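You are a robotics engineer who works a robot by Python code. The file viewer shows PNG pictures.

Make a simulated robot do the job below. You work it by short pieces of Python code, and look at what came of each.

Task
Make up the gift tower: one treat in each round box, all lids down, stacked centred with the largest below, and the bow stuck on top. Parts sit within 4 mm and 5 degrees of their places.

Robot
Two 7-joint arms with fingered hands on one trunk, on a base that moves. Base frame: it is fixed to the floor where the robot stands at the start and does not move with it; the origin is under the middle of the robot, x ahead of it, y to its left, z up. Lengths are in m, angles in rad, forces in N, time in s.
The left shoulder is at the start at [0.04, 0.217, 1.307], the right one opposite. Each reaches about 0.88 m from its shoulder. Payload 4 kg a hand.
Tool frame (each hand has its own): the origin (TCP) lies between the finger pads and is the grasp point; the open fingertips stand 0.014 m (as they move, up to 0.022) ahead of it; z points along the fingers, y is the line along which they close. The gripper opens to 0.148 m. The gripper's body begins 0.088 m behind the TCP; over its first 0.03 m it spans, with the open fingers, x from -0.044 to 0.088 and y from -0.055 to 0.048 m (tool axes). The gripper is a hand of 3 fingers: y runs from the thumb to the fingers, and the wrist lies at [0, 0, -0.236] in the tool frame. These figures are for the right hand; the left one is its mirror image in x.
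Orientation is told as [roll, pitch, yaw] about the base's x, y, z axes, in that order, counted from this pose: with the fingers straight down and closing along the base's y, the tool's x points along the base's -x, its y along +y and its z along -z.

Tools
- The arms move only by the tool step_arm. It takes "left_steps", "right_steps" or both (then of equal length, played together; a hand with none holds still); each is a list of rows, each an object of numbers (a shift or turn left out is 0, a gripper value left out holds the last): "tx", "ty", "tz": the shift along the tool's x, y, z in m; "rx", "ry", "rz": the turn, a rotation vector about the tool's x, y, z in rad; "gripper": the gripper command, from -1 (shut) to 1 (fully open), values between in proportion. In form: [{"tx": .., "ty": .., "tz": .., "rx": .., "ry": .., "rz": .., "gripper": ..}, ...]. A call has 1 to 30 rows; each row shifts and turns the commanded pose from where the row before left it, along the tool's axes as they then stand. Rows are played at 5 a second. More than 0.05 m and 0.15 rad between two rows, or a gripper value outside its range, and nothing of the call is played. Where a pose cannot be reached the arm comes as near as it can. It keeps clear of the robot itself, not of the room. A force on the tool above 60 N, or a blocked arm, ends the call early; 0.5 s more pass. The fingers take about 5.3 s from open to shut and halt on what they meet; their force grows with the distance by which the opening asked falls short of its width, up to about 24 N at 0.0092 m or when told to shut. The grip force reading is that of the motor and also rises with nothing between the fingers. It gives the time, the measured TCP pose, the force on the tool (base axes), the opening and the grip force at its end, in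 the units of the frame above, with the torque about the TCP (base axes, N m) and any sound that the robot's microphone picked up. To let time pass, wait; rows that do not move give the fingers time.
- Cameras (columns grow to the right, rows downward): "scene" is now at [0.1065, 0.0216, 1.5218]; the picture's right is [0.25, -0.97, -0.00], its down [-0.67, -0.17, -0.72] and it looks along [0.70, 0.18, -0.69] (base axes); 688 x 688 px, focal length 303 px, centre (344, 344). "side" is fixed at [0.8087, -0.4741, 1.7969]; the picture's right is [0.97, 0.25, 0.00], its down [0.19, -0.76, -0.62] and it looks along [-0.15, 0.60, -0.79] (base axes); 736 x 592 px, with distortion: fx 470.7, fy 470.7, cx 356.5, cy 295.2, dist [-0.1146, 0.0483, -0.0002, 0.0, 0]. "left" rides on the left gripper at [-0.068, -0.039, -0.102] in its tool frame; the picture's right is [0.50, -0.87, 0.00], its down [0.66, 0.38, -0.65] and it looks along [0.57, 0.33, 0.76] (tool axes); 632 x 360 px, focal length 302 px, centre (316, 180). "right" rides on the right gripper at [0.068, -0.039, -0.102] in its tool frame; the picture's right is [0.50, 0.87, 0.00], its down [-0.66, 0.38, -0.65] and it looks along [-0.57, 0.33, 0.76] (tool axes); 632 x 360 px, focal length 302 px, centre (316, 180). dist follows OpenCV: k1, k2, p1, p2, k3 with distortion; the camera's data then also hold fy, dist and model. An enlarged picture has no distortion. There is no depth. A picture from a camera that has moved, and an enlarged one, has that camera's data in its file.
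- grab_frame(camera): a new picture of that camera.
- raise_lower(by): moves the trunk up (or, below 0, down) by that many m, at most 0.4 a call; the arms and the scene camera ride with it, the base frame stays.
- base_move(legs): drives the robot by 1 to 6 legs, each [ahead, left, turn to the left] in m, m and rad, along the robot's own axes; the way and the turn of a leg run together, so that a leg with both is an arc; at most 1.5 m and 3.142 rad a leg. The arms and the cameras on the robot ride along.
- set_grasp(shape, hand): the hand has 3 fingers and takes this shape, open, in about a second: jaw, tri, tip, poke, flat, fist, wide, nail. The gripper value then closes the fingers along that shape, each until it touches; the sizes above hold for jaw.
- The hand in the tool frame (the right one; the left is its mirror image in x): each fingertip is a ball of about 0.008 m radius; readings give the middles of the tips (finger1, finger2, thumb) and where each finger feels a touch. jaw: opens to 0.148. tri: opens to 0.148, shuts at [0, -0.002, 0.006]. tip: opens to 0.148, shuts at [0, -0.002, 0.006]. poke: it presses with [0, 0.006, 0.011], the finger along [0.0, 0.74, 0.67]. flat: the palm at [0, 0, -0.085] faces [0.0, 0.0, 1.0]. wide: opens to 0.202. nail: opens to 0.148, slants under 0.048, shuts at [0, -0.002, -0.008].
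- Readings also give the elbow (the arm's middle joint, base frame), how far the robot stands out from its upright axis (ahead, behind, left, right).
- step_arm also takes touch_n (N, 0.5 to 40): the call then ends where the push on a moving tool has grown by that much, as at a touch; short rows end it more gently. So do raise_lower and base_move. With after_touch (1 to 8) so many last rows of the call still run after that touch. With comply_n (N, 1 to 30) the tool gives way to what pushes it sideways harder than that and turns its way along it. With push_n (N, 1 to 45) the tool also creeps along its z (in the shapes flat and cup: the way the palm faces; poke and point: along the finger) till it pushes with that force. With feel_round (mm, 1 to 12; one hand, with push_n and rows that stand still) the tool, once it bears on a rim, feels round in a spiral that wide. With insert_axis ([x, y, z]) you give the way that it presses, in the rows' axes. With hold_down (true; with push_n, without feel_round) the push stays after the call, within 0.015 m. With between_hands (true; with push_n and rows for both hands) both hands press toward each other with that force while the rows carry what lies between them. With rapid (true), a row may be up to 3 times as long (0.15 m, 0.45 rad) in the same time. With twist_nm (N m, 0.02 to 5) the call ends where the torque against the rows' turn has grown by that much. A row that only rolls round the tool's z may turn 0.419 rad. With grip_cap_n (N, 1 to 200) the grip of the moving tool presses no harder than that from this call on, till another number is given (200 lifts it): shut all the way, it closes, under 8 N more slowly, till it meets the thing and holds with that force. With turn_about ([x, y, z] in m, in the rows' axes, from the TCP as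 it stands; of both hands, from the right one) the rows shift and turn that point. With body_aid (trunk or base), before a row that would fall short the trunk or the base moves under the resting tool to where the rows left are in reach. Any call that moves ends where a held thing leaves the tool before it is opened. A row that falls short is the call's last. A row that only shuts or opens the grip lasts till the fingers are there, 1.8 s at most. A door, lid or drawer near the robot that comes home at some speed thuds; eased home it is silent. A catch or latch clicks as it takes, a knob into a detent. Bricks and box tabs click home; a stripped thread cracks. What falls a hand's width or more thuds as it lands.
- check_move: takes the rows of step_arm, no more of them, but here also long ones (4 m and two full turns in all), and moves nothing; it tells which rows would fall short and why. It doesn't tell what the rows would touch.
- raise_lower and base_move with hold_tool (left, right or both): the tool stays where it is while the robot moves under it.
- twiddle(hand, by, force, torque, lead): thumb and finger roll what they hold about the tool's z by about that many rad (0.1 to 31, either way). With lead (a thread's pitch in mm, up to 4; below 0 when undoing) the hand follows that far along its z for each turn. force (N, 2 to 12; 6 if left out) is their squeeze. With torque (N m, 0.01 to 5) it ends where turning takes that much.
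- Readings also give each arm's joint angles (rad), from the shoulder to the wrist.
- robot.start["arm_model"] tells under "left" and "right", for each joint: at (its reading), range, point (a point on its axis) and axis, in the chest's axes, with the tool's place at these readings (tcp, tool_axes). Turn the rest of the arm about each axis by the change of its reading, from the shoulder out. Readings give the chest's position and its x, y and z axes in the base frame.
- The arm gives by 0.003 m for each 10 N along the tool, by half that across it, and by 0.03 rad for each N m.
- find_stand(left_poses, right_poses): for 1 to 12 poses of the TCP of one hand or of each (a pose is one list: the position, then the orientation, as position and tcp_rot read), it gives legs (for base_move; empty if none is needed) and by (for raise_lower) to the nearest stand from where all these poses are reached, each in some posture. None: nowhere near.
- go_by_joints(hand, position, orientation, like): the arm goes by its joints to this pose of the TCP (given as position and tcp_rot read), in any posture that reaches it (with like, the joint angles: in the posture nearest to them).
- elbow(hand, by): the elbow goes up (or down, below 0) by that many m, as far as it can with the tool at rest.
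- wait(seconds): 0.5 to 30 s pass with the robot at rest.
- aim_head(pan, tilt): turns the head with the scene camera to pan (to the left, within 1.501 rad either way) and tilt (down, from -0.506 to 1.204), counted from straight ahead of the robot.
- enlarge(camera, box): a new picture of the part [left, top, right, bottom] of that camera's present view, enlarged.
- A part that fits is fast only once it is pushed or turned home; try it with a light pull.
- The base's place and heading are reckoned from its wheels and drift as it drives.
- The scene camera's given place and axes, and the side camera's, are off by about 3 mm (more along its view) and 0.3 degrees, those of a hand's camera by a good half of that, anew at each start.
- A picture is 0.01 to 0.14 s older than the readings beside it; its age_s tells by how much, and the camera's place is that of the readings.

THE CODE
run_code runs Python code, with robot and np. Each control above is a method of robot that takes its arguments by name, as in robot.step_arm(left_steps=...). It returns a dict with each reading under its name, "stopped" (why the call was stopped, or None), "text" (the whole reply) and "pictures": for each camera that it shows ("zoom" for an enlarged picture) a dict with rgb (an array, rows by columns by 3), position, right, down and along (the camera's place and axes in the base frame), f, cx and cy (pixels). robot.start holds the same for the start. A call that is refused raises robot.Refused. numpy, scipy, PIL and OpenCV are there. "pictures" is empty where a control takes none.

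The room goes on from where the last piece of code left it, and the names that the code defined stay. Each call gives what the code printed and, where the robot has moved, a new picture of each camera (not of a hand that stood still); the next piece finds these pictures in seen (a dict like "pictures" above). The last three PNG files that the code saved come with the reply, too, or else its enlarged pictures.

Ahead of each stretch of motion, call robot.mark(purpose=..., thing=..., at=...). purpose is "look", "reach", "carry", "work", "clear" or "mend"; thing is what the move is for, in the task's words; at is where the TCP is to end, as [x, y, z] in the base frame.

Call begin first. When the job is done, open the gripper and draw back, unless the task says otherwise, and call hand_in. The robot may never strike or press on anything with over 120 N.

Request:
begin()

```text
The code runs in /workdir/runs/start0.
t: 0.0
left_position: [0.3815, 0.2447, 1.1727]
left_tcp_rot: [-0.002, 0.001, 0.0]
left_wrist_force: [0.0, 0.7, 0.5]
left_torque: [-0.01, -0.02, 0.01]
left_gripper_width: 0.1478
left_gripper_force: 0.0
left_shape: jaw
left_fingertips: [[-0.0709, 0.0411, 0.0063], [0.0714, 0.0415, 0.0058], [-0.0003, -0.0811, 0.0064]]
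left_joint angles: [1.826, 0.958, -1.511, 2.208, -2.009, 2.094, -1.012]
left_elbow: [0.2683, 0.4999, 1.3678]
right_position: [0.4459, -0.0721, 1.1784]
right_tcp_rot: [-0.002, 0.001, -0.001]
right_wrist_force: [0.0, -0.4, 0.3]
right_torque: [-0.03, 0.03, -0.02]
right_gripper_width: 0.1481
right_gripper_force: 0.0
right_shape: jaw
right_fingertips: [[0.0711, 0.0416, 0.0059], [-0.0707, 0.0411, 0.0063], [-0.0005, -0.0823, 0.006]]
right_joint angles: [1.773, 0.433, -1.485, 1.855, -2.047, 2.07, 2.313]
right_elbow: [0.3773, -0.339, 1.3778]
trunk travel left (down, up): [-0.477, 0.029]
robot x, y, heading: [-0.0001, -0.0016, 0.005]
stands out: [0.529, 0.276, 0.564, 0.402]
chest position: [0.0055, 0.0011, 1.3068]
chest axes: [[1.0, 0.0, -0.0044], [0.0, 1.0, -0.0009], [0.0044, 0.0009, 1.0]]
head pan, tilt: [0.248, 0.761]
at 0 s; pictures: scene, right, left, side
```

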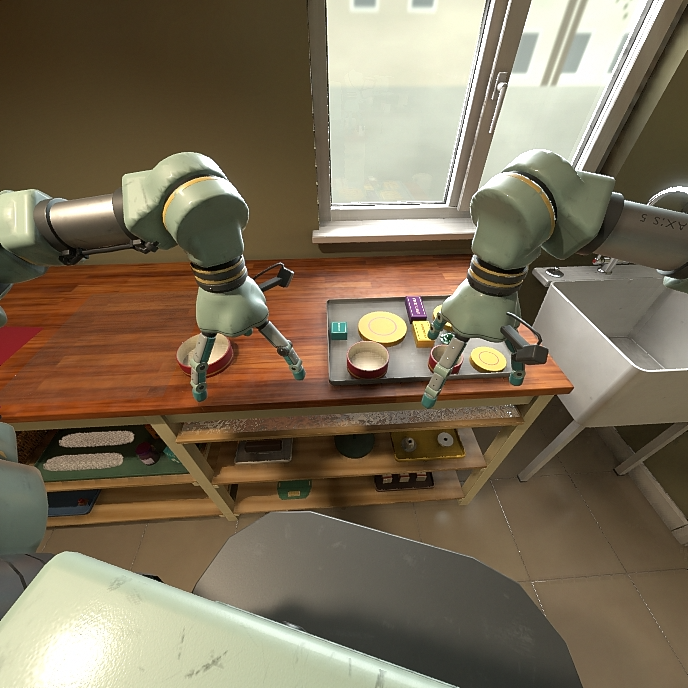

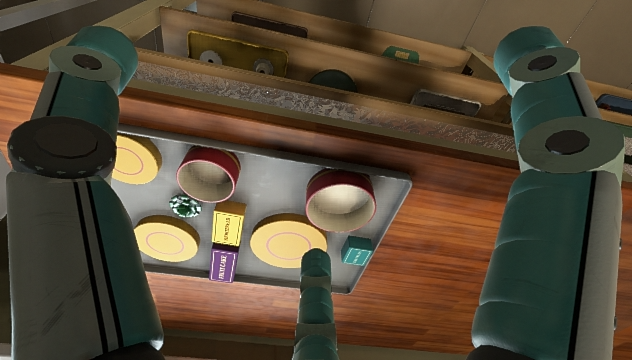

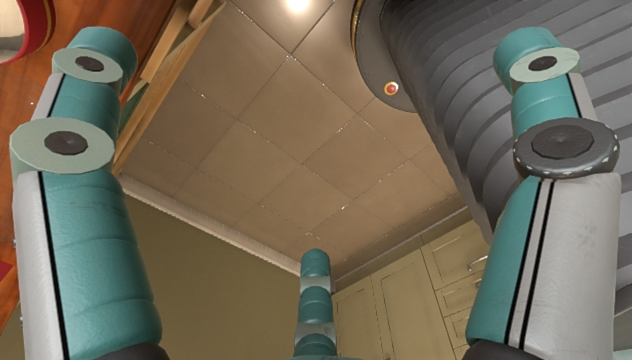

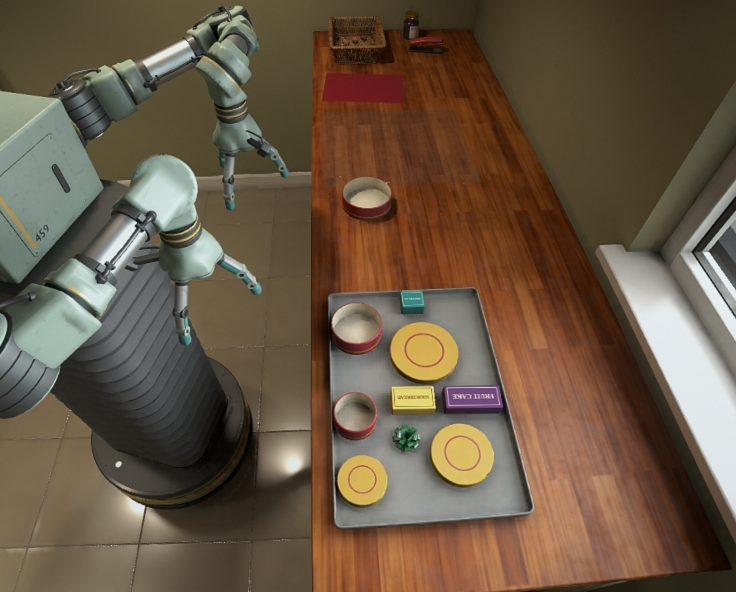

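```python
print(robot.start.keys())
import json
for k,p in robot.start['pictures'].items():
    print(k,{a:(b if a!='rgb' else b.shape) for a,b in p.items()})
print(robot.start['arm_model'])
r1=robot.enlarge(camera='side',box=[310,270,560,540])
r2=robot.enlarge(camera='scene',box=[320,270,530,400])
r3=robot.enlarge(camera='side',box=[325,160,415,240])
for r in (r1,r2,r3):
    print(r['text']); print({a:(b if a!='rgb' else b.shape) for a,b in r['pictures']['zoom'].items()})
```

```text
dict_keys(['stopped', 'text', 't', 'left_position', 'left_tcp_rot', 'left_wrist_force', 'left_torque', 'left_gripper_width', 'left_gripper_force', 'left_shape', 'left_fingertips', 'left_joint angles', 'left_elbow', 'right_position', 'right_tcp_rot', 'right_wrist_force', 'right_torque', 'right_gripper_width', 'right_gripper_force', 'right_shape', 'right_fingertips', 'right_joint angles', 'right_elbow', 'trunk travel left (down, up)', 'robot x, y, heading', 'stands out', 'chest position', 'chest axes', 'head pan, tilt', 'pictures', 'arm_model'])
scene {'position': array([0.1065, 0.0216, 1.5218]), 'right': array([ 2.459e-01, -9.693e-01, -2.000e-04]), 'down': array([-0.6712, -0.1701, -0.7215]), 'along': array([ 0.6993,  0.1776, -0.6924]), 'f': 303.4, 'cx': 344.0, 'cy': 344.0, 'age_s': 0.016, 'rgb': (688, 688, 3)}
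right {'position': array([ 0.3787, -0.11  ,  1.2805]), 'right': array([-4.995e-01,  8.663e-01,  7.000e-04]), 'down': array([0.6567, 0.3782, 0.6525]), 'along': array([ 0.565 ,  0.3263, -0.7578]), 'f': 301.8, 'cx': 316.0, 'cy': 180.0, 'age_s': 0.026, 'rgb': (360, 632, 3)}
left {'position': array([0.4489, 0.2067, 1.2762]), 'right': array([-0.5001, -0.8659,  0.0016]), 'down': array([-0.6552,  0.3796,  0.6532]), 'along': array([-0.5662,  0.3257, -0.7572]), 'f': 301.8, 'cx': 316.0, 'cy': 180.0, 'age_s': 0.032, 'rgb': (360, 632, 3)}
side {'position': array([ 0.8087, -0.4741,  1.7969]), 'right': array([0.9689, 0.2474, 0.    ]), 'down': array([ 0.1947, -0.7624, -0.6171]), 'along': array([-0.1527,  0.5979, -0.7869]), 'f': 470.7, 'cx': 356.5, 'cy': 295.2, 'fy': 470.7, 'dist': array([-0.1146,  0.0483, -0.0002,  0.    ,  0.    ]), 'model': 'radial', 'age_s': 0.052, 'rgb': (592, 736, 3)}
{'left': {'at': [1.82596, 0.95766, -1.51128, 2.20732, -2.00852, 2.09405, -1.01264], 'range': [[-1.15192, 2.96706], [-0.40143, 2.56563], [-2.56563, 2.56563], [0.03491, 2.51327], [-2.86234, 2.86234], [-2.86234, 2.86234], [-3.00197, 3.00197]], 'point': [[0.0343, 0.1453, 0.0011], [0.0343, 0.2154, 0.0012], [0.0952, 0.305, 0.0174], [0.2607, 0.4968, 0.0634], [0.3139, 0.422, 0.0829], [0.369, 0.2429, 0.1068], [0.3694, 0.243, 0.0518]], 'axis': [[0.0, -1.0, -0.0009], [-0.2567, -0.0008, 0.9665], [-0.5562, -0.8177, -0.1484], [0.3032, -0.0334, -0.9523], [-0.2917, 0.9482, -0.1261], [0.4543, 0.7343, 0.5043], [-0.0079, -0.0008, 1.0]], 'slides': [False, False, False, False, False, False, False], 'tcp': [0.3708, 0.2431, -0.1289], 'tool_axes': [[-1.0, -0.0004, -0.0079], [-0.0004, 1.0, 0.0008], [0.0079, 0.0008, -1.0]]}, 'right': {'at': [1.77413, 0.43337, -1.48475, 1.85546, -2.04692, 2.07048, 2.31308], 'range': [[-1.15192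, 2.96706], [-0.40143, 2.56563], [-2.56563, 2.56563], [0.03491, 2.51327], [-2.86234, 2.86234], [-2.86234, 2.86234], [-3.00197, 3.00197]], 'point': [[0.0343, -0.1475, 0.0009], [0.0343, -0.2177, 0.0008], [0.1316, -0.2637, 0.0212], [0.3704, -0.3439, 0.0741], [0.4106, -0.2608, 0.0909], [0.4345, -0.0746, 0.112], [0.4348, -0.0745, 0.057]], 'axis': [[0.0, -1.0, -0.0009], [0.2061, 0.0008, -0.9785], [0.8881, -0.42, 0.1867], [-0.2407, -0.0789, 0.9674], [0.1265, 0.9856, 0.1118], [-0.5818, 0.6392, -0.5029], [0.0068, 0.0019, -1.0]], 'slides': [False, False, False, False, False, False, False], 'tcp': [0.4361, -0.0742, -0.1236], 'tool_axes': [[-1.0, 0.0002, -0.0068], [0.0002, 1.0, 0.0019], [0.0068, 0.0019, -1.0]]}}
2.09 times; it has an f, cx and cy of its own
{'position': array([ 0.8087, -0.4741,  1.7969]), 'right': array([0.9689, 0.2474, 0.    ]), 'down': array([ 0.1947, -0.7624, -0.6171]), 'along': array([-0.1527,  0.5979, -0.7869]), 'f': 981.8, 'cx': 195.5, 'cy': 53.6, 'age_s': 0.052, 'rgb': (589, 736, 3)}
3.28 times; it has an f, cx and cy of its own
{'position': array([0.1065, 0.0216, 1.5218]), 'right': array([ 2.459e-01, -9.693e-01, -2.000e-04]), 'down': array([-0.6712, -0.1701, -0.7215]), 'along': array([ 0.6993,  0.1776, -0.6924]), 'f': 994.0, 'cx': 78.6, 'cy': 373.5, 'age_s': 0.016, 'rgb': (688, 688, 3)}
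7.24 times; it has an f, cx and cy of its own
{'position': array([ 0.8087, -0.4741,  1.7969]), 'right': array([0.9689, 0.2474, 0.    ]), 'down': array([ 0.1947, -0.7624, -0.6171]), 'along': array([-0.1527,  0.5979, -0.7869]), 'f': 3407.4, 'cx': 268.9, 'cy': 989.2, 'age_s': 0.052, 'rgb': (589, 736, 3)}
at 0 s; pictures: 002_zoom.png, 003_zoom.png, 004_zoom.png
```

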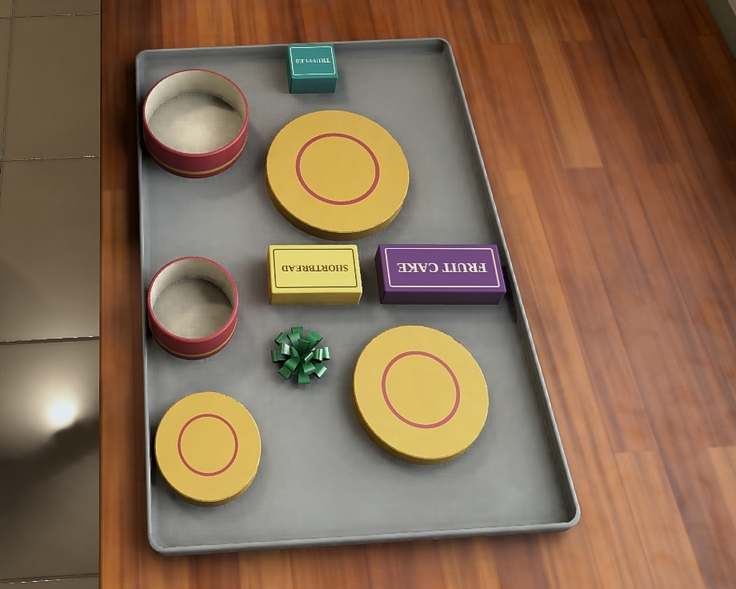

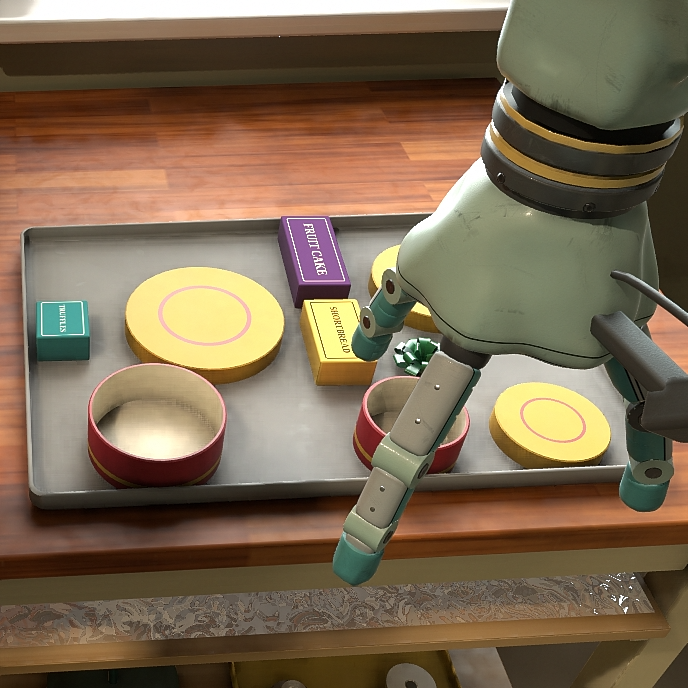

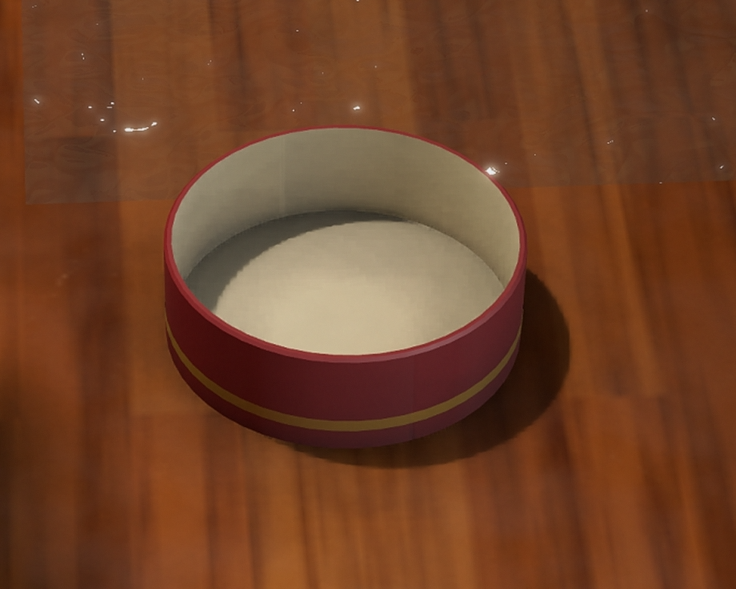

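```python
import cv2
from PIL import Image, ImageDraw
from scipy.spatial.transform import Rotation as Rot
from scipy.optimize import least_squares
np.set_printoptions(precision=4,suppress=True,linewidth=160)
def Z(cam,box):
    return robot.enlarge(camera=cam,box=[int(b) for b in box])['pictures']['zoom']
def save(p,name):
    Image.fromarray(p['rgb'] if isinstance(p,dict) else p).save(name)
def proj(p,X):
    X=np.atleast_2d(np.array(X,float))-p['position']
    x=X@p['right']/(X@p['along']); y=X@p['down']/(X@p['along'])
    if 'dist' in p:
        k1,k2,p1,p2,k3=p['dist']; r2=x*x+y*y
        s=1+k1*r2+k2*r2*r2+k3*r2**3
        x,y=x*s+2*p1*x*y+p2*(r2+2*x*x), y*s+p1*(r2+2*y*y)+2*p2*x*y
    return np.stack([p['cx']+p['f']*x,p['cy']+p.get('fy',p['f'])*y],1)
def ray(p,uv):
    x=(uv[0]-p['cx'])/p['f']; y=(uv[1]-p['cy'])/p.get('fy',p['f'])
    if 'dist' in p:
        K=np.array([[p['f'],0,p['cx']],[0,p['fy'],p['cy']],[0,0,1]])
        x,y=cv2.undistortPoints(np.array([[uv]],float),K,np.array(p['dist']))[0,0]
    d=p['along']+x*p['right']+y*p['down']
    return np.array(p['position']),d/np.linalg.norm(d)
def onz(p,uv,z):
    o,d=ray(p,uv); return o+d*(z-o[2])/d[2]
def tri(obs):
    A=np.zeros((3,3));b=np.zeros(3);rs=[]
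    for p,uv in obs:
        o,d=ray(p,uv); M=np.eye(3)-np.outer(d,d); A+=M;b+=M@o; rs.append((o,M))
    X=np.linalg.solve(A,b)
    return X,[round(float(np.linalg.norm(M@(X-o))),4) for o,M in rs]
S0=robot.start['pictures']
zs1=r1['pictures']['zoom']; zc1=r2['pictures']['zoom']; zsL=r3['pictures']['zoom']
zr1=Z('right',[110,130,390,300])
zc2=Z('scene',[165,315,245,395])
zr2=Z('right',[160,185,260,290])
```

```text
at 0 s; pictures: 005_zoom.png, 006_zoom.png, 007_zoom.png
```

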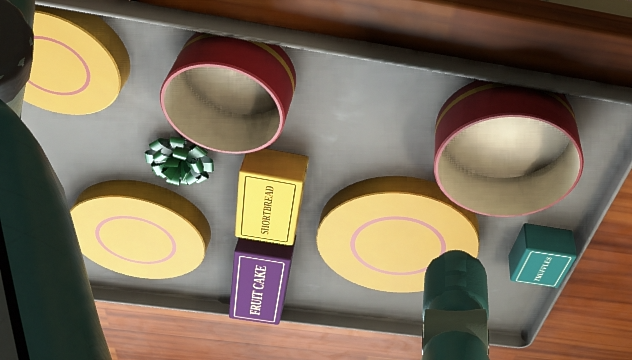

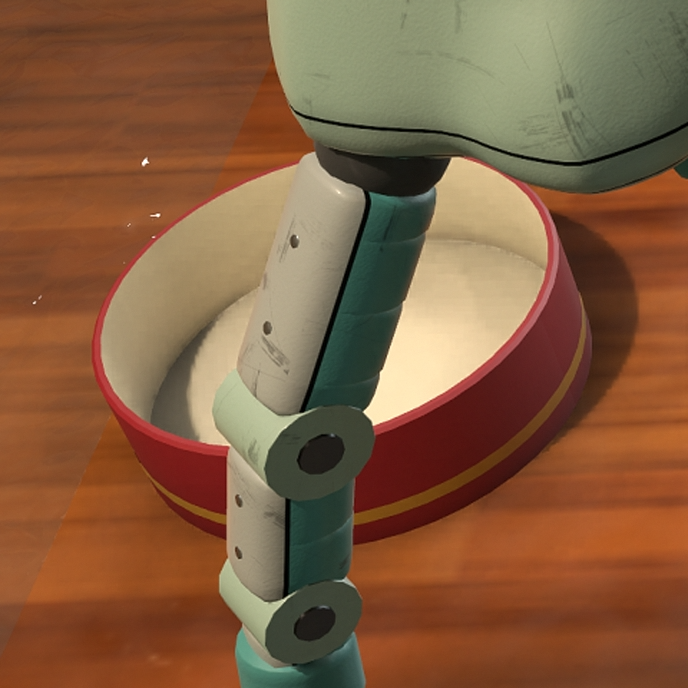

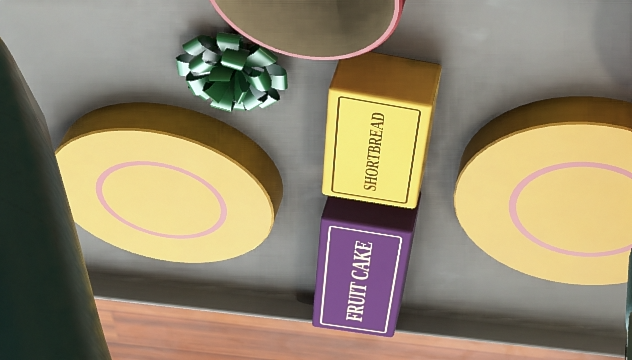

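```python
print('lidL',tri([(zs1,(337.5,169)),(zc1,(205,314)),(zr1,(398,244))]))
print('lidS',tri([(zs1,(208,445)),(zc1,(553,420))]))
print('lidM',tri([(zs1,(421,389)),(zr1,(136,239))]))
print('boxM',tri([(zs1,(196,111)),(zc1,(157,411)),(zr1,(508,165))]))
print('boxS',tri([(zs1,(193,299)),(zr1,(223,108))]))
print('bow',tri([(zs1,(300,351)),(zr1,(179,163)),(zc1,(423,353))]))
print('boxL',tri([(zsL,(345,242)),(zc2,(325,300))]))
zsT=Z('side',[385,375,510,455])
zsTr=Z('side',[385,280,445,325])
zcT=Z('scene',[395,290,460,355])
```

```text
lidL (array([0.8191, 0.0817, 0.9202]), [0.0007, 0.0011, 0.0013])
lidS (array([ 0.7558, -0.2214,  0.9208]), [0.0007, 0.0007])
lidM (array([ 0.9287, -0.1271,  0.9205]), [0.0007, 0.0007])
boxM (array([0.6623, 0.0985, 0.9442]), [0.0009, 0.0011, 0.0012])
boxS (array([ 0.7123, -0.105 ,  0.9437]), [0.0004, 0.0004])
bow (array([ 0.8177, -0.1175,  0.9161]), [0.0009, 0.0011, 0.0019])
boxL (array([0.5798, 0.5397, 0.9383]), [0.0011, 0.0011])
at 0 s; pictures: 008_zoom.png, 009_zoom.png, 010_zoom.png
```

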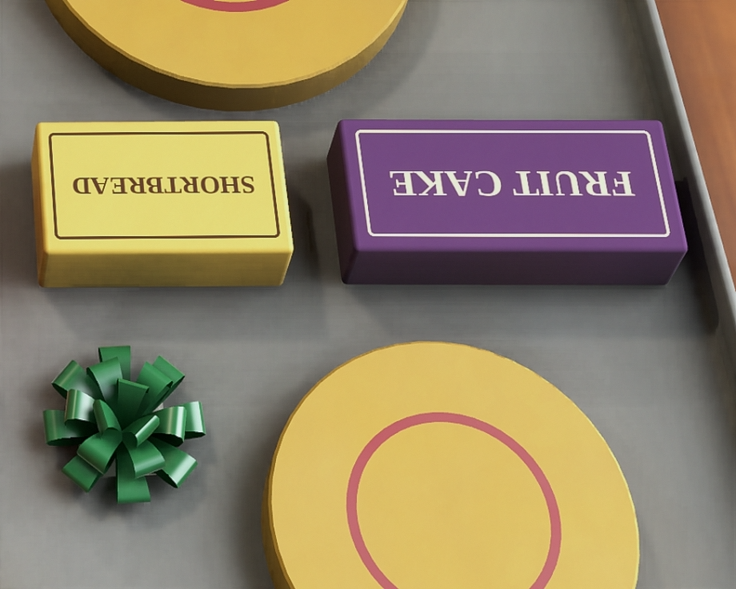

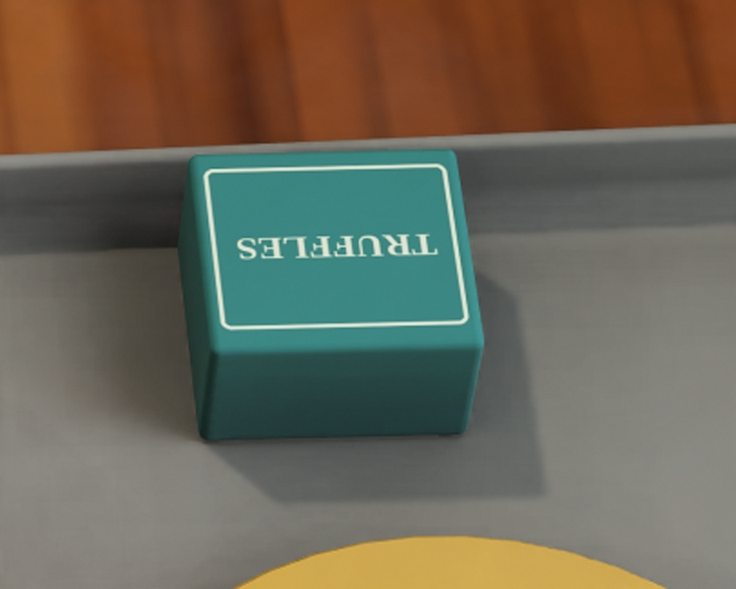

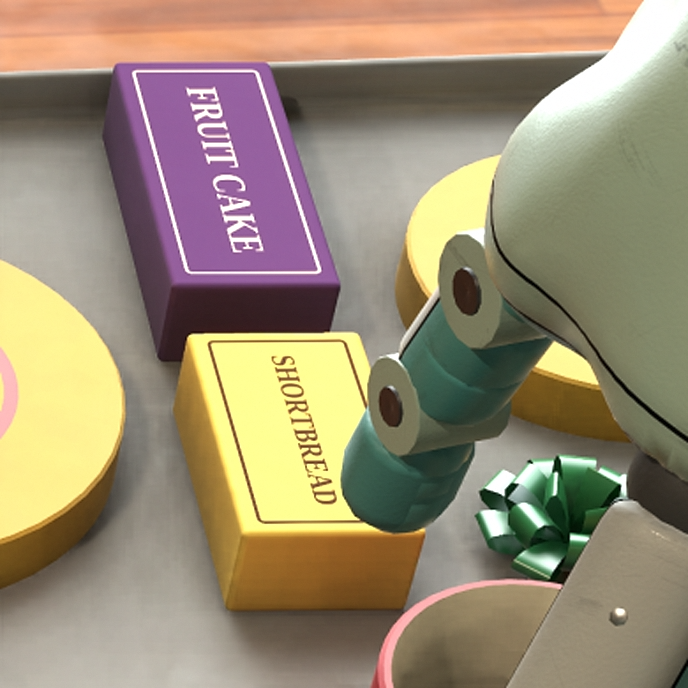

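```python
def ZA(cam,X,r,p0=None):
    p0=p0 or CUR[cam]
    pts=np.array(X)+r*np.array([[1,0,0],[-1,0,0],[0,1,0],[0,-1,0],[0,0,.6],[0,0,-.6],[.7,.7,0],[-.7,.7,0],[.7,-.7,0],[-.7,-.7,0]])
    uv=proj(p0,pts);H,W=p0['rgb'].shape[:2]
    b=[max(0,uv[:,0].min()),max(0,uv[:,1].min()),min(W,uv[:,0].max()+1),min(H,uv[:,1].max()+1)]
    return Z(cam,b)
CUR=dict(S0)
# fruit cake white line corners
fc=[tri([(zsT,a),(zcT,b),(zr2,c)]) for a,b,c in [((356,130.5),(186,273),(401,232)),((369,235),(322,273),(329,226)),((670,235),(257,69),(321,324)),((647,130.5),(131,69),(387,331))]]
sb=[tri([(zsT,a),(zcT,b),(zr2,c)]) for a,b,c in [((49,133),(257,522),(420,108)),((266,132),(207,341),(407,203))]]
sb+=[tri([(zsT,a),(zr2,c)]) for a,c in [((281,237),(331,193)),((55,238),(338,96))]]
for q in fc+sb: print(q)
zcTr=ZA('scene',[0.77,0.19,0.92],0.04)
zrTr=ZA('right',[0.77,0.19,0.92],0.04)
zsB=ZA('side',[0.8177,-0.1175,0.916],0.04)
```

```text
(array([ 0.8782, -0.0027,  0.9308]), [0.0002, 0.0004, 0.0003])
(array([ 0.8877, -0.0412,  0.9326]), [0.001, 0.0008, 0.0016])
(array([ 0.9882, -0.015 ,  0.9323]), [0.0013, 0.0009, 0.002])
(array([0.978 , 0.0236, 0.9317]), [0.0013, 0.0002, 0.0015])
(array([ 0.7733, -0.0308,  0.9321]), [0.0006, 0.0003, 0.0003])
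(array([ 0.8475, -0.011 ,  0.9324]), [0.0011, 0.0004, 0.0015])
(array([ 0.8586, -0.0494,  0.9333]), [0.0013, 0.0013])
(array([ 0.7833, -0.0695,  0.9333]), [0.0009, 0.0009])
at 0 s; pictures: 011_zoom.png, 012_zoom.png, 013_zoom.png
```

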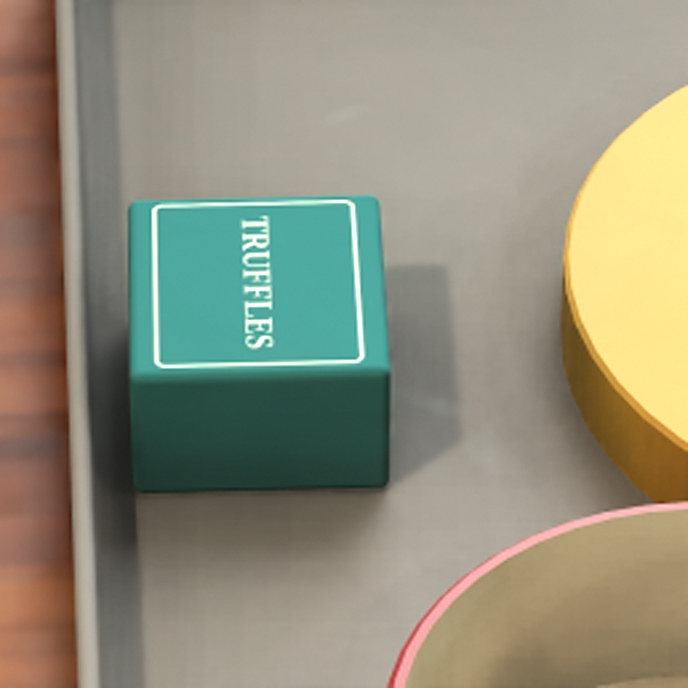

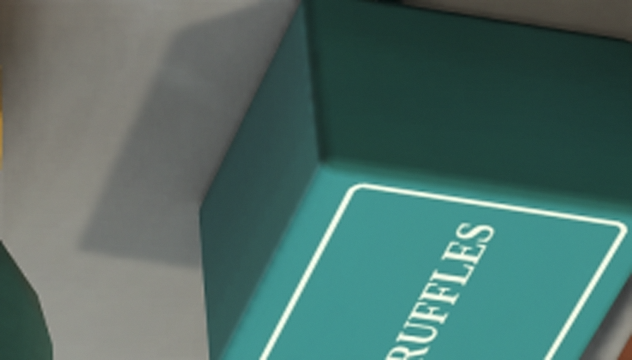

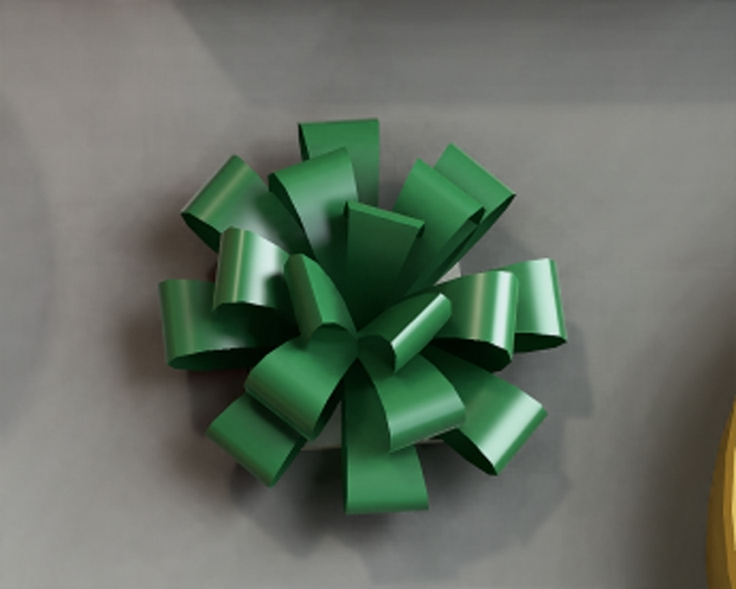

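```python
from scipy.ndimage import map_coordinates, gaussian_filter
def circ(c,r,n=180,a0=0,a1=2*np.pi):
    t=np.linspace(a0,a1,n,endpoint=False)
    return np.stack([c[0]+r*np.cos(t),c[1]+r*np.sin(t),np.full(n,c[2])],1)
def overlay(p,curves,name=None,pts=None):
    im=p['rgb'].copy()
    cols=[(0,255,0),(0,255,255),(255,0,255),(255,255,255),(0,0,255),(255,128,0)]
    for i,C in enumerate(curves):
        for u,v in proj(p,C):
            if np.isfinite(u) and abs(u)<1e4 and abs(v)<1e4: cv2.circle(im,(int(round(u-.5)),int(round(v-.5))),1,cols[i%6],-1)
    if pts is not None:
        for u,v in pts: cv2.circle(im,(int(round(u)),int(round(v))),1,(0,0,0),-1)
    if name: save(im,name)
    return im
def mosaic(ims,name,cols=3,w=500):
    T=[]
    for im in ims:
        s=w/max(im.shape[:2]); a=cv2.resize(im,None,fx=s,fy=s,interpolation=cv2.INTER_AREA)
        t=np.zeros((w,w,3),np.uint8); t[:a.shape[0],:a.shape[1]]=a[:w,:w]; T.append(t)
    while len(T)%cols: T.append(np.zeros((w,w,3),np.uint8))
    save(np.vstack([np.hstack(T[i:i+cols]) for i in range(0,len(T),cols)]),name)
G={'boxL':([0.5798,0.5397,0.9383],0.072),'boxM':([0.6623,0.0985,0.9442],0.055),'boxS':([0.7123,-0.105,0.9437],0.043),
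'lidL':([0.8191,0.0817,0.9202],0.075),'lidM':([0.9287,-0.1271,0.9205],0.06),'lidS':([0.7558,-0.2214,0.9208],0.045)}
ZZ={}
for k,(c,r) in G.items():
    ZZ[k]={}
    for cam in ['side','scene','right']:
        if k=='boxL' and cam=='right': continue
        ZZ[k][cam]=ZA(cam,np.array(c)-[0,0,0.012],r*1.3)
mosaic([overlay(ZZ[k][cam],[circ(*G[k],n=60)]) for k in ['boxM','boxS','boxL'] for cam in ZZ[k]],'a.png')
mosaic([overlay(ZZ[k][cam],[circ(*G[k],n=60)]) for k in ['lidL','lidM','lidS'] for cam in ZZ[k]],'b.png')
```

```text
at 0 s; pictures: a.png, b.png
```

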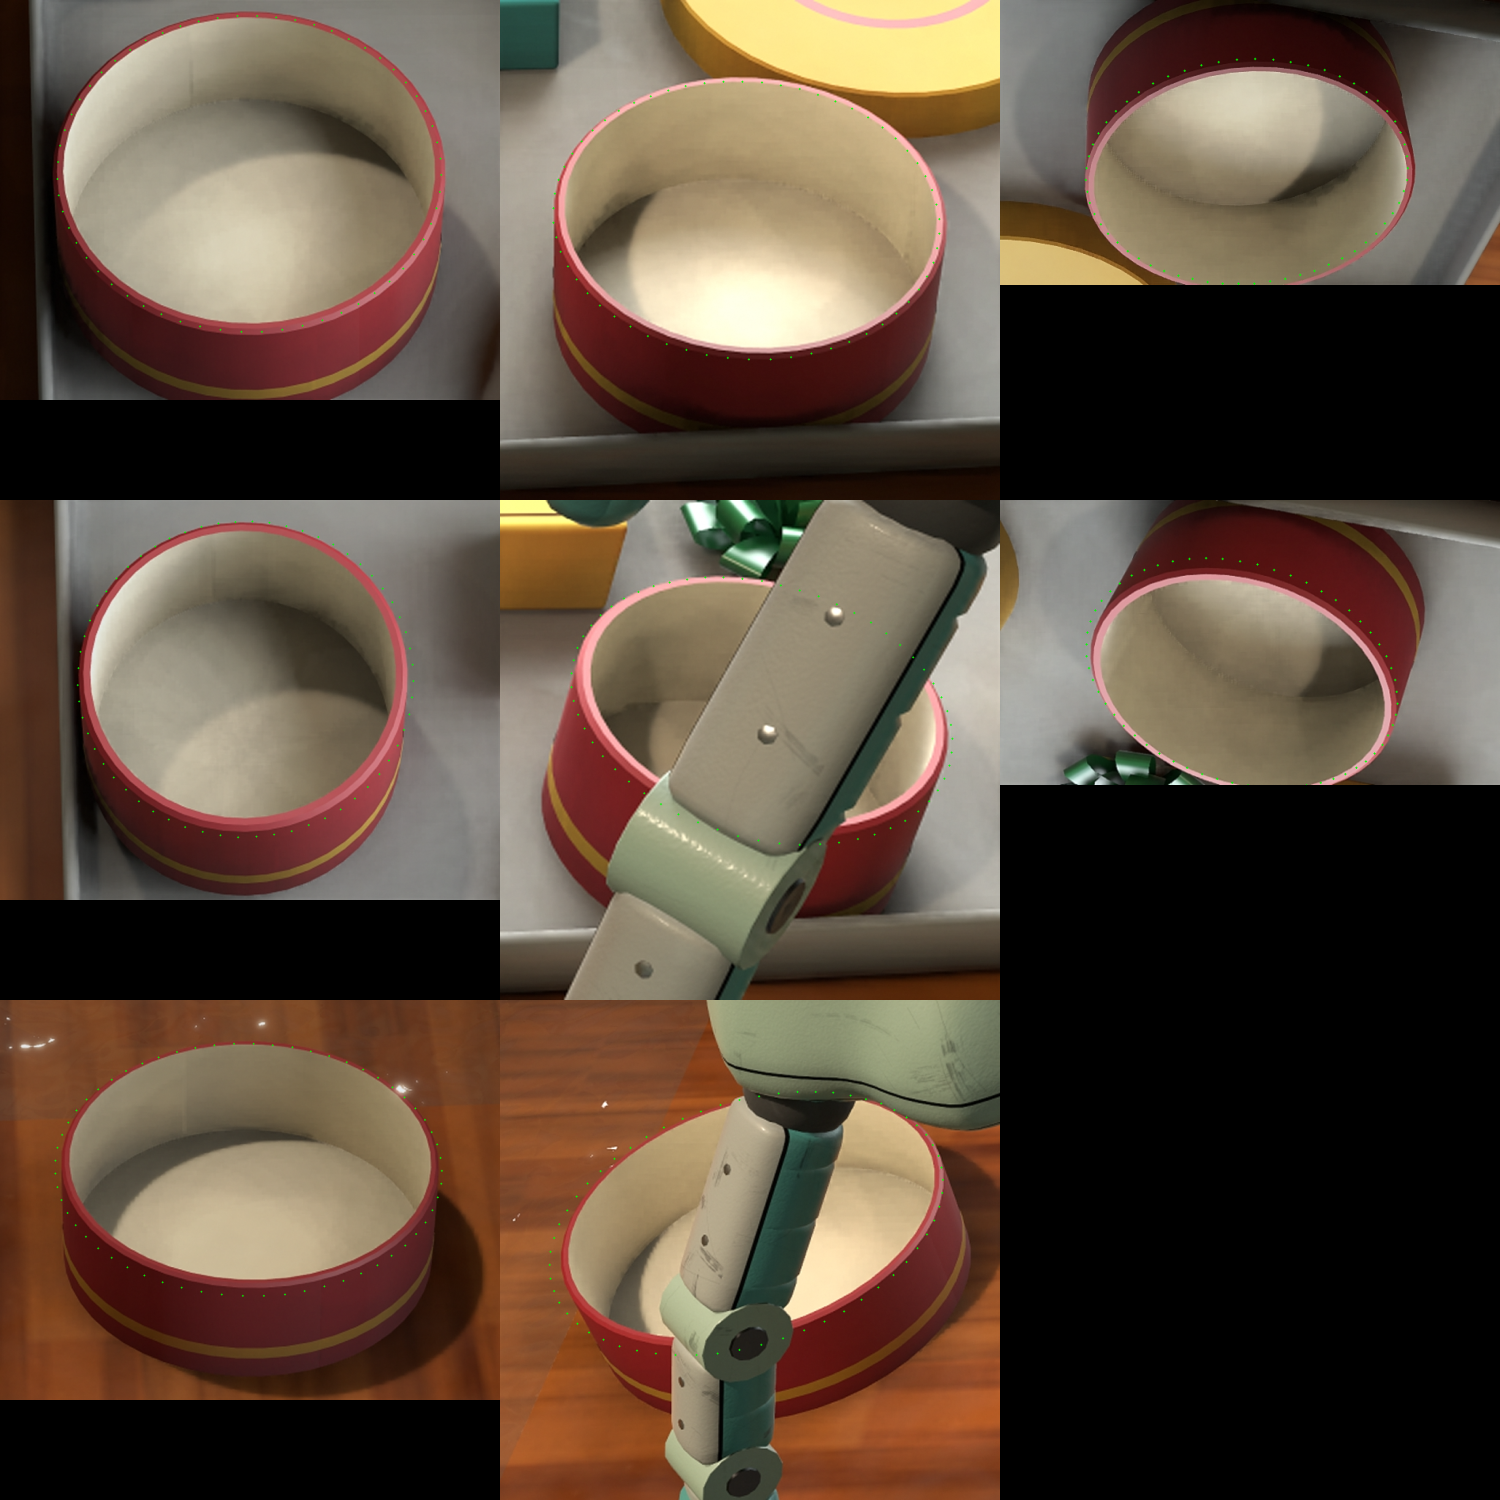

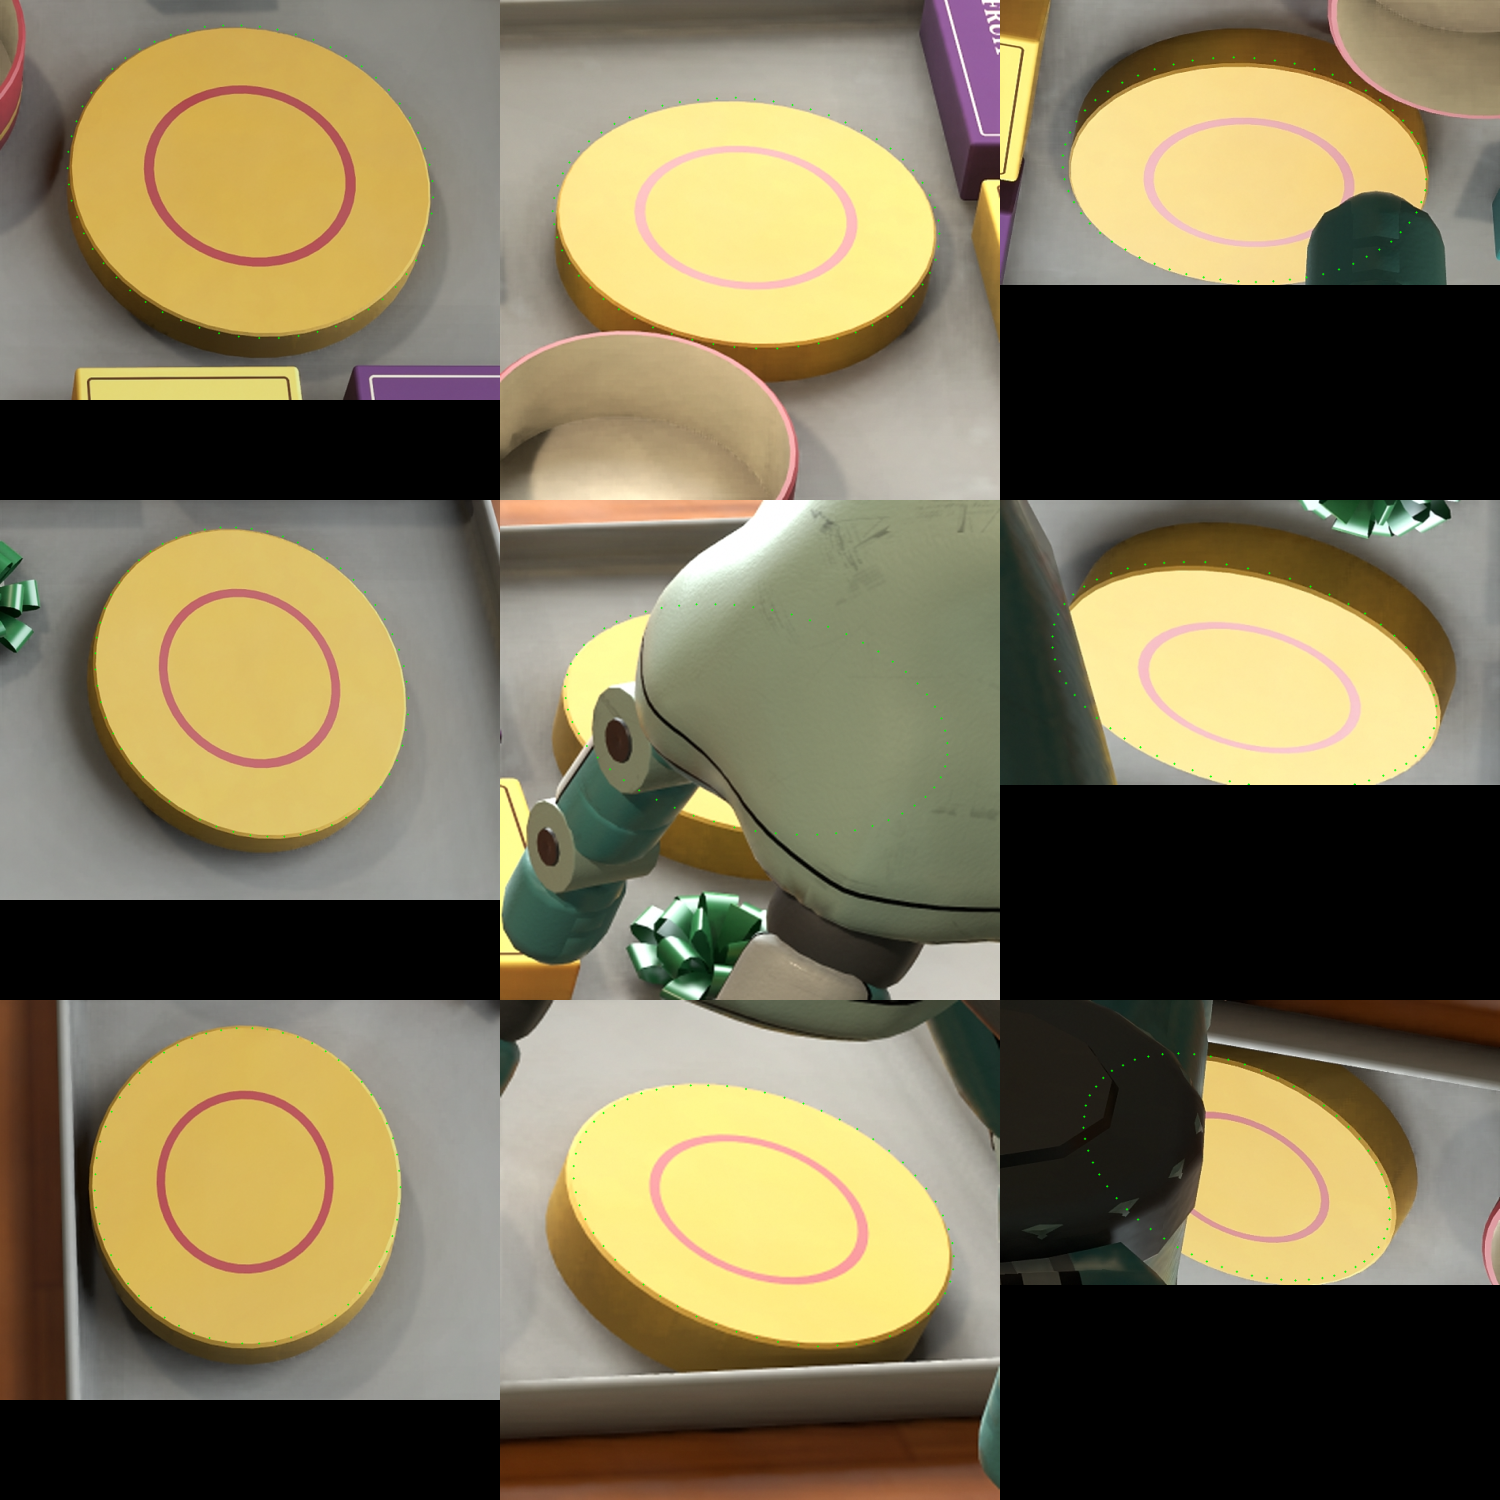

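```python
def feat(p,kind):
    a=p['rgb'].astype(float); R,Gc,B=a[...,0],a[...,1],a[...,2]; s=R+Gc+B+30
    if kind=='red': return (R-Gc)/s
    if kind=='ring': return (R+B-2*Gc)/s
    if kind=='yel': return (Gc-B)/s
    if kind=='lum': return s/765
def edgepts(p,c,r,kind,sign,w=0.004,n=120,a0=0,a1=2*np.pi,thr=0.0,ridge=False):
    F=gaussian_filter(feat(p,kind),1.0); H,W=F.shape
    rr=np.linspace(r-w,r+w,81); out=[];sc=[]
    for t in np.linspace(a0,a1,n,endpoint=False):
        X=np.stack([c[0]+rr*np.cos(t),c[1]+rr*np.sin(t),np.full(81,c[2])],1)
        if ((X-p['position'])@p['along']).min()<0.01: continue
        uv=proj(p,X)
        if uv[:,0].min()<1 or uv[:,1].min()<1 or uv[:,0].max()>W-2 or uv[:,1].max()>H-2: continue
        v=map_coordinates(F,[uv[:,1]-.5,uv[:,0]-.5],order=1)
        if ridge:
            b=np.linspace(v[:6].mean(),v[-6:].mean(),81); g=sign*(v-b)
            if abs(v[:6].mean()-v[-6:].mean())>0.5*g.max(): continue
            m=g>0.5*g.max(); i=(np.arange(81)*m*g).sum()/(m*g).sum(); s_=g.max()
        else:
            g=sign*np.gradient(gaussian_filter(v,1.5)); i=int(np.argmax(g))
            if i<3 or i>77: continue
            s_=sign*(v[min(80,i+8)]-v[max(0,i-8)])
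        if s_<=thr: continue
        out.append([np.interp(i,np.arange(81),uv[:,0]),np.interp(i,np.arange(81),uv[:,1])]); sc.append(s_)
    return np.array(out).reshape(-1,2)
def rays(p,uv):
    x=(uv[:,0]-p['cx'])/p['f']; y=(uv[:,1]-p['cy'])/p.get('fy',p['f'])
    return p['along']+x[:,None]*p['right']+y[:,None]*p['down']
def fitc(obs,c,r,fixz=False,fixr=False):
    D=[(p['position'],rays(p,uv)) for p,uv in obs if len(uv)]
    def res(q):
        z=c[2] if fixz else q[2]; R=r if fixr else q[3]
        e=[np.linalg.norm((o+d*((z-o[2])/d[:,2])[:,None])[:,:2]-q[:2],axis=1)-R for o,d in D]
        return np.concatenate(e+[[1e-4*(q[2]-c[2]),1e-4*(q[3]-r)]])
    s=least_squares(res,[*c,r],loss='cauchy',f_scale=0.0003,x_scale=0.001)
    q=s.x.copy()
    if fixz:q[2]=c[2]
    if fixr:q[3]=r
    return q,float(np.median(abs(s.fun))),len(s.fun)-2
EP={}
for k in ['boxL','boxM','boxS']:
    c,r=G[k]; r={'boxL':0.067,'boxM':0.053,'boxS':0.0395}[k]
    obs={cam:(p,edgepts(p,c,r,'red',1,thr=0.04)) for cam,p in ZZ[k].items()}; EP[k]=obs
    q,e,n=fitc(list(obs.values()),c,r); print(k,'inner',q,e,n)
    for cam,o in obs.items(): print('   ',cam,fitc([o],q[:3],q[3],fixz=True))
for k in ['lidL','lidM','lidS']:
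    c,R=G[k]; r=R*0.56
    obs={cam:(p,edgepts(p,c,r,'ring',1,w=0.006,thr=0.05,ridge=True)) for cam,p in ZZ[k].items() if (k,cam)!=('lidM','scene')}; EP[k]=obs
    q,e,n=fitc(list(obs.values()),c,r); print(k,'ring',q,e,n)
    for cam,o in obs.items():
        qq=fitc([o],q[:3],q[3],fixz=True); print('   ',cam,qq)
        if cam=='side':
            p=o[0]; oo=(p,edgepts(p,qq[0][:3],R,'yel',-1,a0=-0.2,a1=np.pi-0.2,thr=0.03)); print('      outer',fitc([oo],qq[0][:3]-[0,0,0.0008],R,fixz=True))
```

```text
boxL inner [0.58   0.5362 0.9425 0.0668] 0.00021283808502108037 195
    side (array([0.5805, 0.539 , 0.9425, 0.0672]), 0.00010856582767119344, 98)
    scene (array([0.5799, 0.5362, 0.9425, 0.0668]), 7.89273614947017e-05, 97)
boxM inner [0.6621 0.0986 0.9455 0.0532] 0.0002478799006275581 321
    side (array([0.6622, 0.0986, 0.9455, 0.0532]), 5.3212480774972315e-05, 120)
    scene (array([0.6621, 0.0975, 0.9455, 0.0537]), 0.00021110110271715943, 105)
    right (array([0.6628, 0.1   , 0.9455, 0.0543]), 0.00021422557931810582, 96)
boxS inner [ 0.7117 -0.105   0.946   0.0392] 0.00020315104040156962 298
    side (array([ 0.7117, -0.1051,  0.946 ,  0.0391]), 3.1195237993157654e-05, 120)
    scene (array([ 0.7111, -0.1048,  0.946 ,  0.0398]), 0.0002563029184257451, 80)
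    right (array([ 0.7123, -0.1038,  0.946 ,  0.0402]), 0.00024765493529021326, 98)
lidL ring [0.8189 0.0817 0.9208 0.0412] 0.00014530684621879425 299
    side (array([0.8189, 0.0817, 0.9208, 0.0414]), 2.898483799487761e-05, 120)
      outer (array([0.8189, 0.0812, 0.92  , 0.0742]), 5.502988576886608e-05, 120)
    scene (array([0.8188, 0.0816, 0.9208, 0.0411]), 5.308876922919398e-05, 120)
    right (array([0.8213, 0.0845, 0.9208, 0.0416]), 3.574867045105096e-05, 59)
lidM ring [ 0.9278 -0.1282  0.9224  0.033 ] 8.272393206725306e-05 224
    side (array([ 0.9278, -0.1283,  0.9224,  0.033 ]), 2.670982251828935e-05, 120)
      outer (array([ 0.9278, -0.1284,  0.9216,  0.0599]), 3.553929866952077e-05, 120)
    right (array([ 0.9292, -0.1255,  0.9224,  0.0331]), 2.5944705552817526e-05, 104)
lidS ring [ 0.7552 -0.2216  0.9217  0.0248] 0.0005061021262662193 320
    side (array([ 0.7551, -0.2218,  0.9217,  0.0248]), 1.69327553432852e-05, 120)
      outer (array([ 0.7552, -0.2221,  0.9209,  0.0461]), 3.7277001855660213e-05, 120)
    scene (array([ 0.7555, -0.2203,  0.9217,  0.0246]), 2.8242746065255953e-05, 120)
    right (array([ 0.7568, -0.2206,  0.9217,  0.0249]), 1.6912770069753627e-05, 80)
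at 0 s; pictures: none, as the robot has not moved
```

```python
def cyl(c,r,zs,n=50): return [circ([c[0],c[1],z],r,n=n) for z in zs]
overlay(ZZ['boxL']['side'],cyl([0.5805,0.539],0.0702,[0.9420,0.8985]),'a.png')
overlay(ZZ['boxS']['side'],cyl([0.7117,-0.1051],0.0421,[0.9455,0.902]),'b.png')
overlay(ZZ['lidL']['scene'],cyl([0.8188,0.0816],0.0738,[0.920,0.902]),'c.png')
# tray corners
print(tri([(zs1,(138,51)),(zc1,(30,497))]),tri([(zs1,(446,39)),(zc1,(21,228))]))
for uv in [(138,51),(446,39),(582,524),(149,553)]: print(onz(zs1,uv,0.922))
tr=[tri([(zsTr,a),(zcTr,b)]) for a,b in [((205,171),(156,366)),((222,329),(364,361)),((468,321),(353,202)),((445,166),(152,205))]]
for q in tr: print(q)
for nm,p,L in [('tr',zsTr,[(190,154),(213,353),(484,345),(456,149)]),('fc',zsT,[(339,120),(356,251),(689,251),(661,120)]),('sb',zsT,[(37,122),(44,254),(294,251),(279,121)])]:
    P=np.array([onz(p,uv,0.932) for uv in L]); print(nm,P.mean(0),[ (round(np.linalg.norm(P[i]-P[(i+1)%4]),4),round(np.degrees(np.arctan2(*(P[(i+1)%4]-P[i])[1::-1])),1)) for i in range(4)])
print([onz(zsT,uv,0.902) for uv in [(343,284),(667,284),(39,287),(283,285)]], [onz(zsT,uv,0.932) for uv in [(356,251),(689,251),(44,254),(294,251)]])
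print('counter edge',[onz(S0['side'],uv,0.899) for uv in [(312,590),(312,300),(313,32)]])
```

```text
(array([0.5735, 0.1799, 0.918 ]), [0.001, 0.001]) (array([0.9126, 0.2873, 0.9173]), [0.0008, 0.0008])
[0.5748 0.1782 0.922 ]
[0.9118 0.2823 0.922 ]
[ 1.0689 -0.2074  0.922 ]
[ 0.7296 -0.3164  0.922 ]
(array([0.7418, 0.2171, 0.9321]), [0.0003, 0.0003])
(array([0.7522, 0.1804, 0.9323]), [0.0002, 0.0002])
(array([0.7967, 0.1938, 0.9317]), [0.0005, 0.0005])
(array([0.7864, 0.2304, 0.9315]), [0.0001, 0.0001])
tr [0.7696 0.205  0.932 ] [(np.float64(0.0479), np.float64(-73.8)), (np.float64(0.0511), np.float64(16.4)), (np.float64(0.0472), np.float64(105.8)), (np.float64(0.0515), np.float64(-164.3))]
fc [ 0.9332 -0.0109  0.932 ] [(np.float64(0.0496), np.float64(-75.5)), (np.float64(0.1142), np.float64(14.3)), (np.float64(0.0496), np.float64(104.6)), (np.float64(0.1141), np.float64(-165.7))]
sb [ 0.8158 -0.0414  0.932 ] [(np.float64(0.0499), np.float64(-75.6)), (np.float64(0.0858), np.float64(15.1)), (np.float64(0.0492), np.float64(104.5)), (np.float64(0.0858), np.float64(-165.4))]
[array([ 0.8839, -0.0477,  0.902 ]), array([ 0.9944, -0.0195,  0.902 ]), array([ 0.7804, -0.0753,  0.902 ]), array([ 0.8635, -0.0533,  0.902 ])] [array([ 0.8841, -0.049 ,  0.932 ]), array([ 0.9947, -0.0207,  0.932 ]), array([ 0.7806, -0.0765,  0.932 ]), array([ 0.8635, -0.0542,  0.932 ])]
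counter edge [array([ 0.7174, -0.4171,  0.899 ]), array([0.5343, 0.1674, 0.899 ]), array([0.0611, 1.6462, 0.899 ])]
at 0 s; pictures: a.png, b.png, c.png
```

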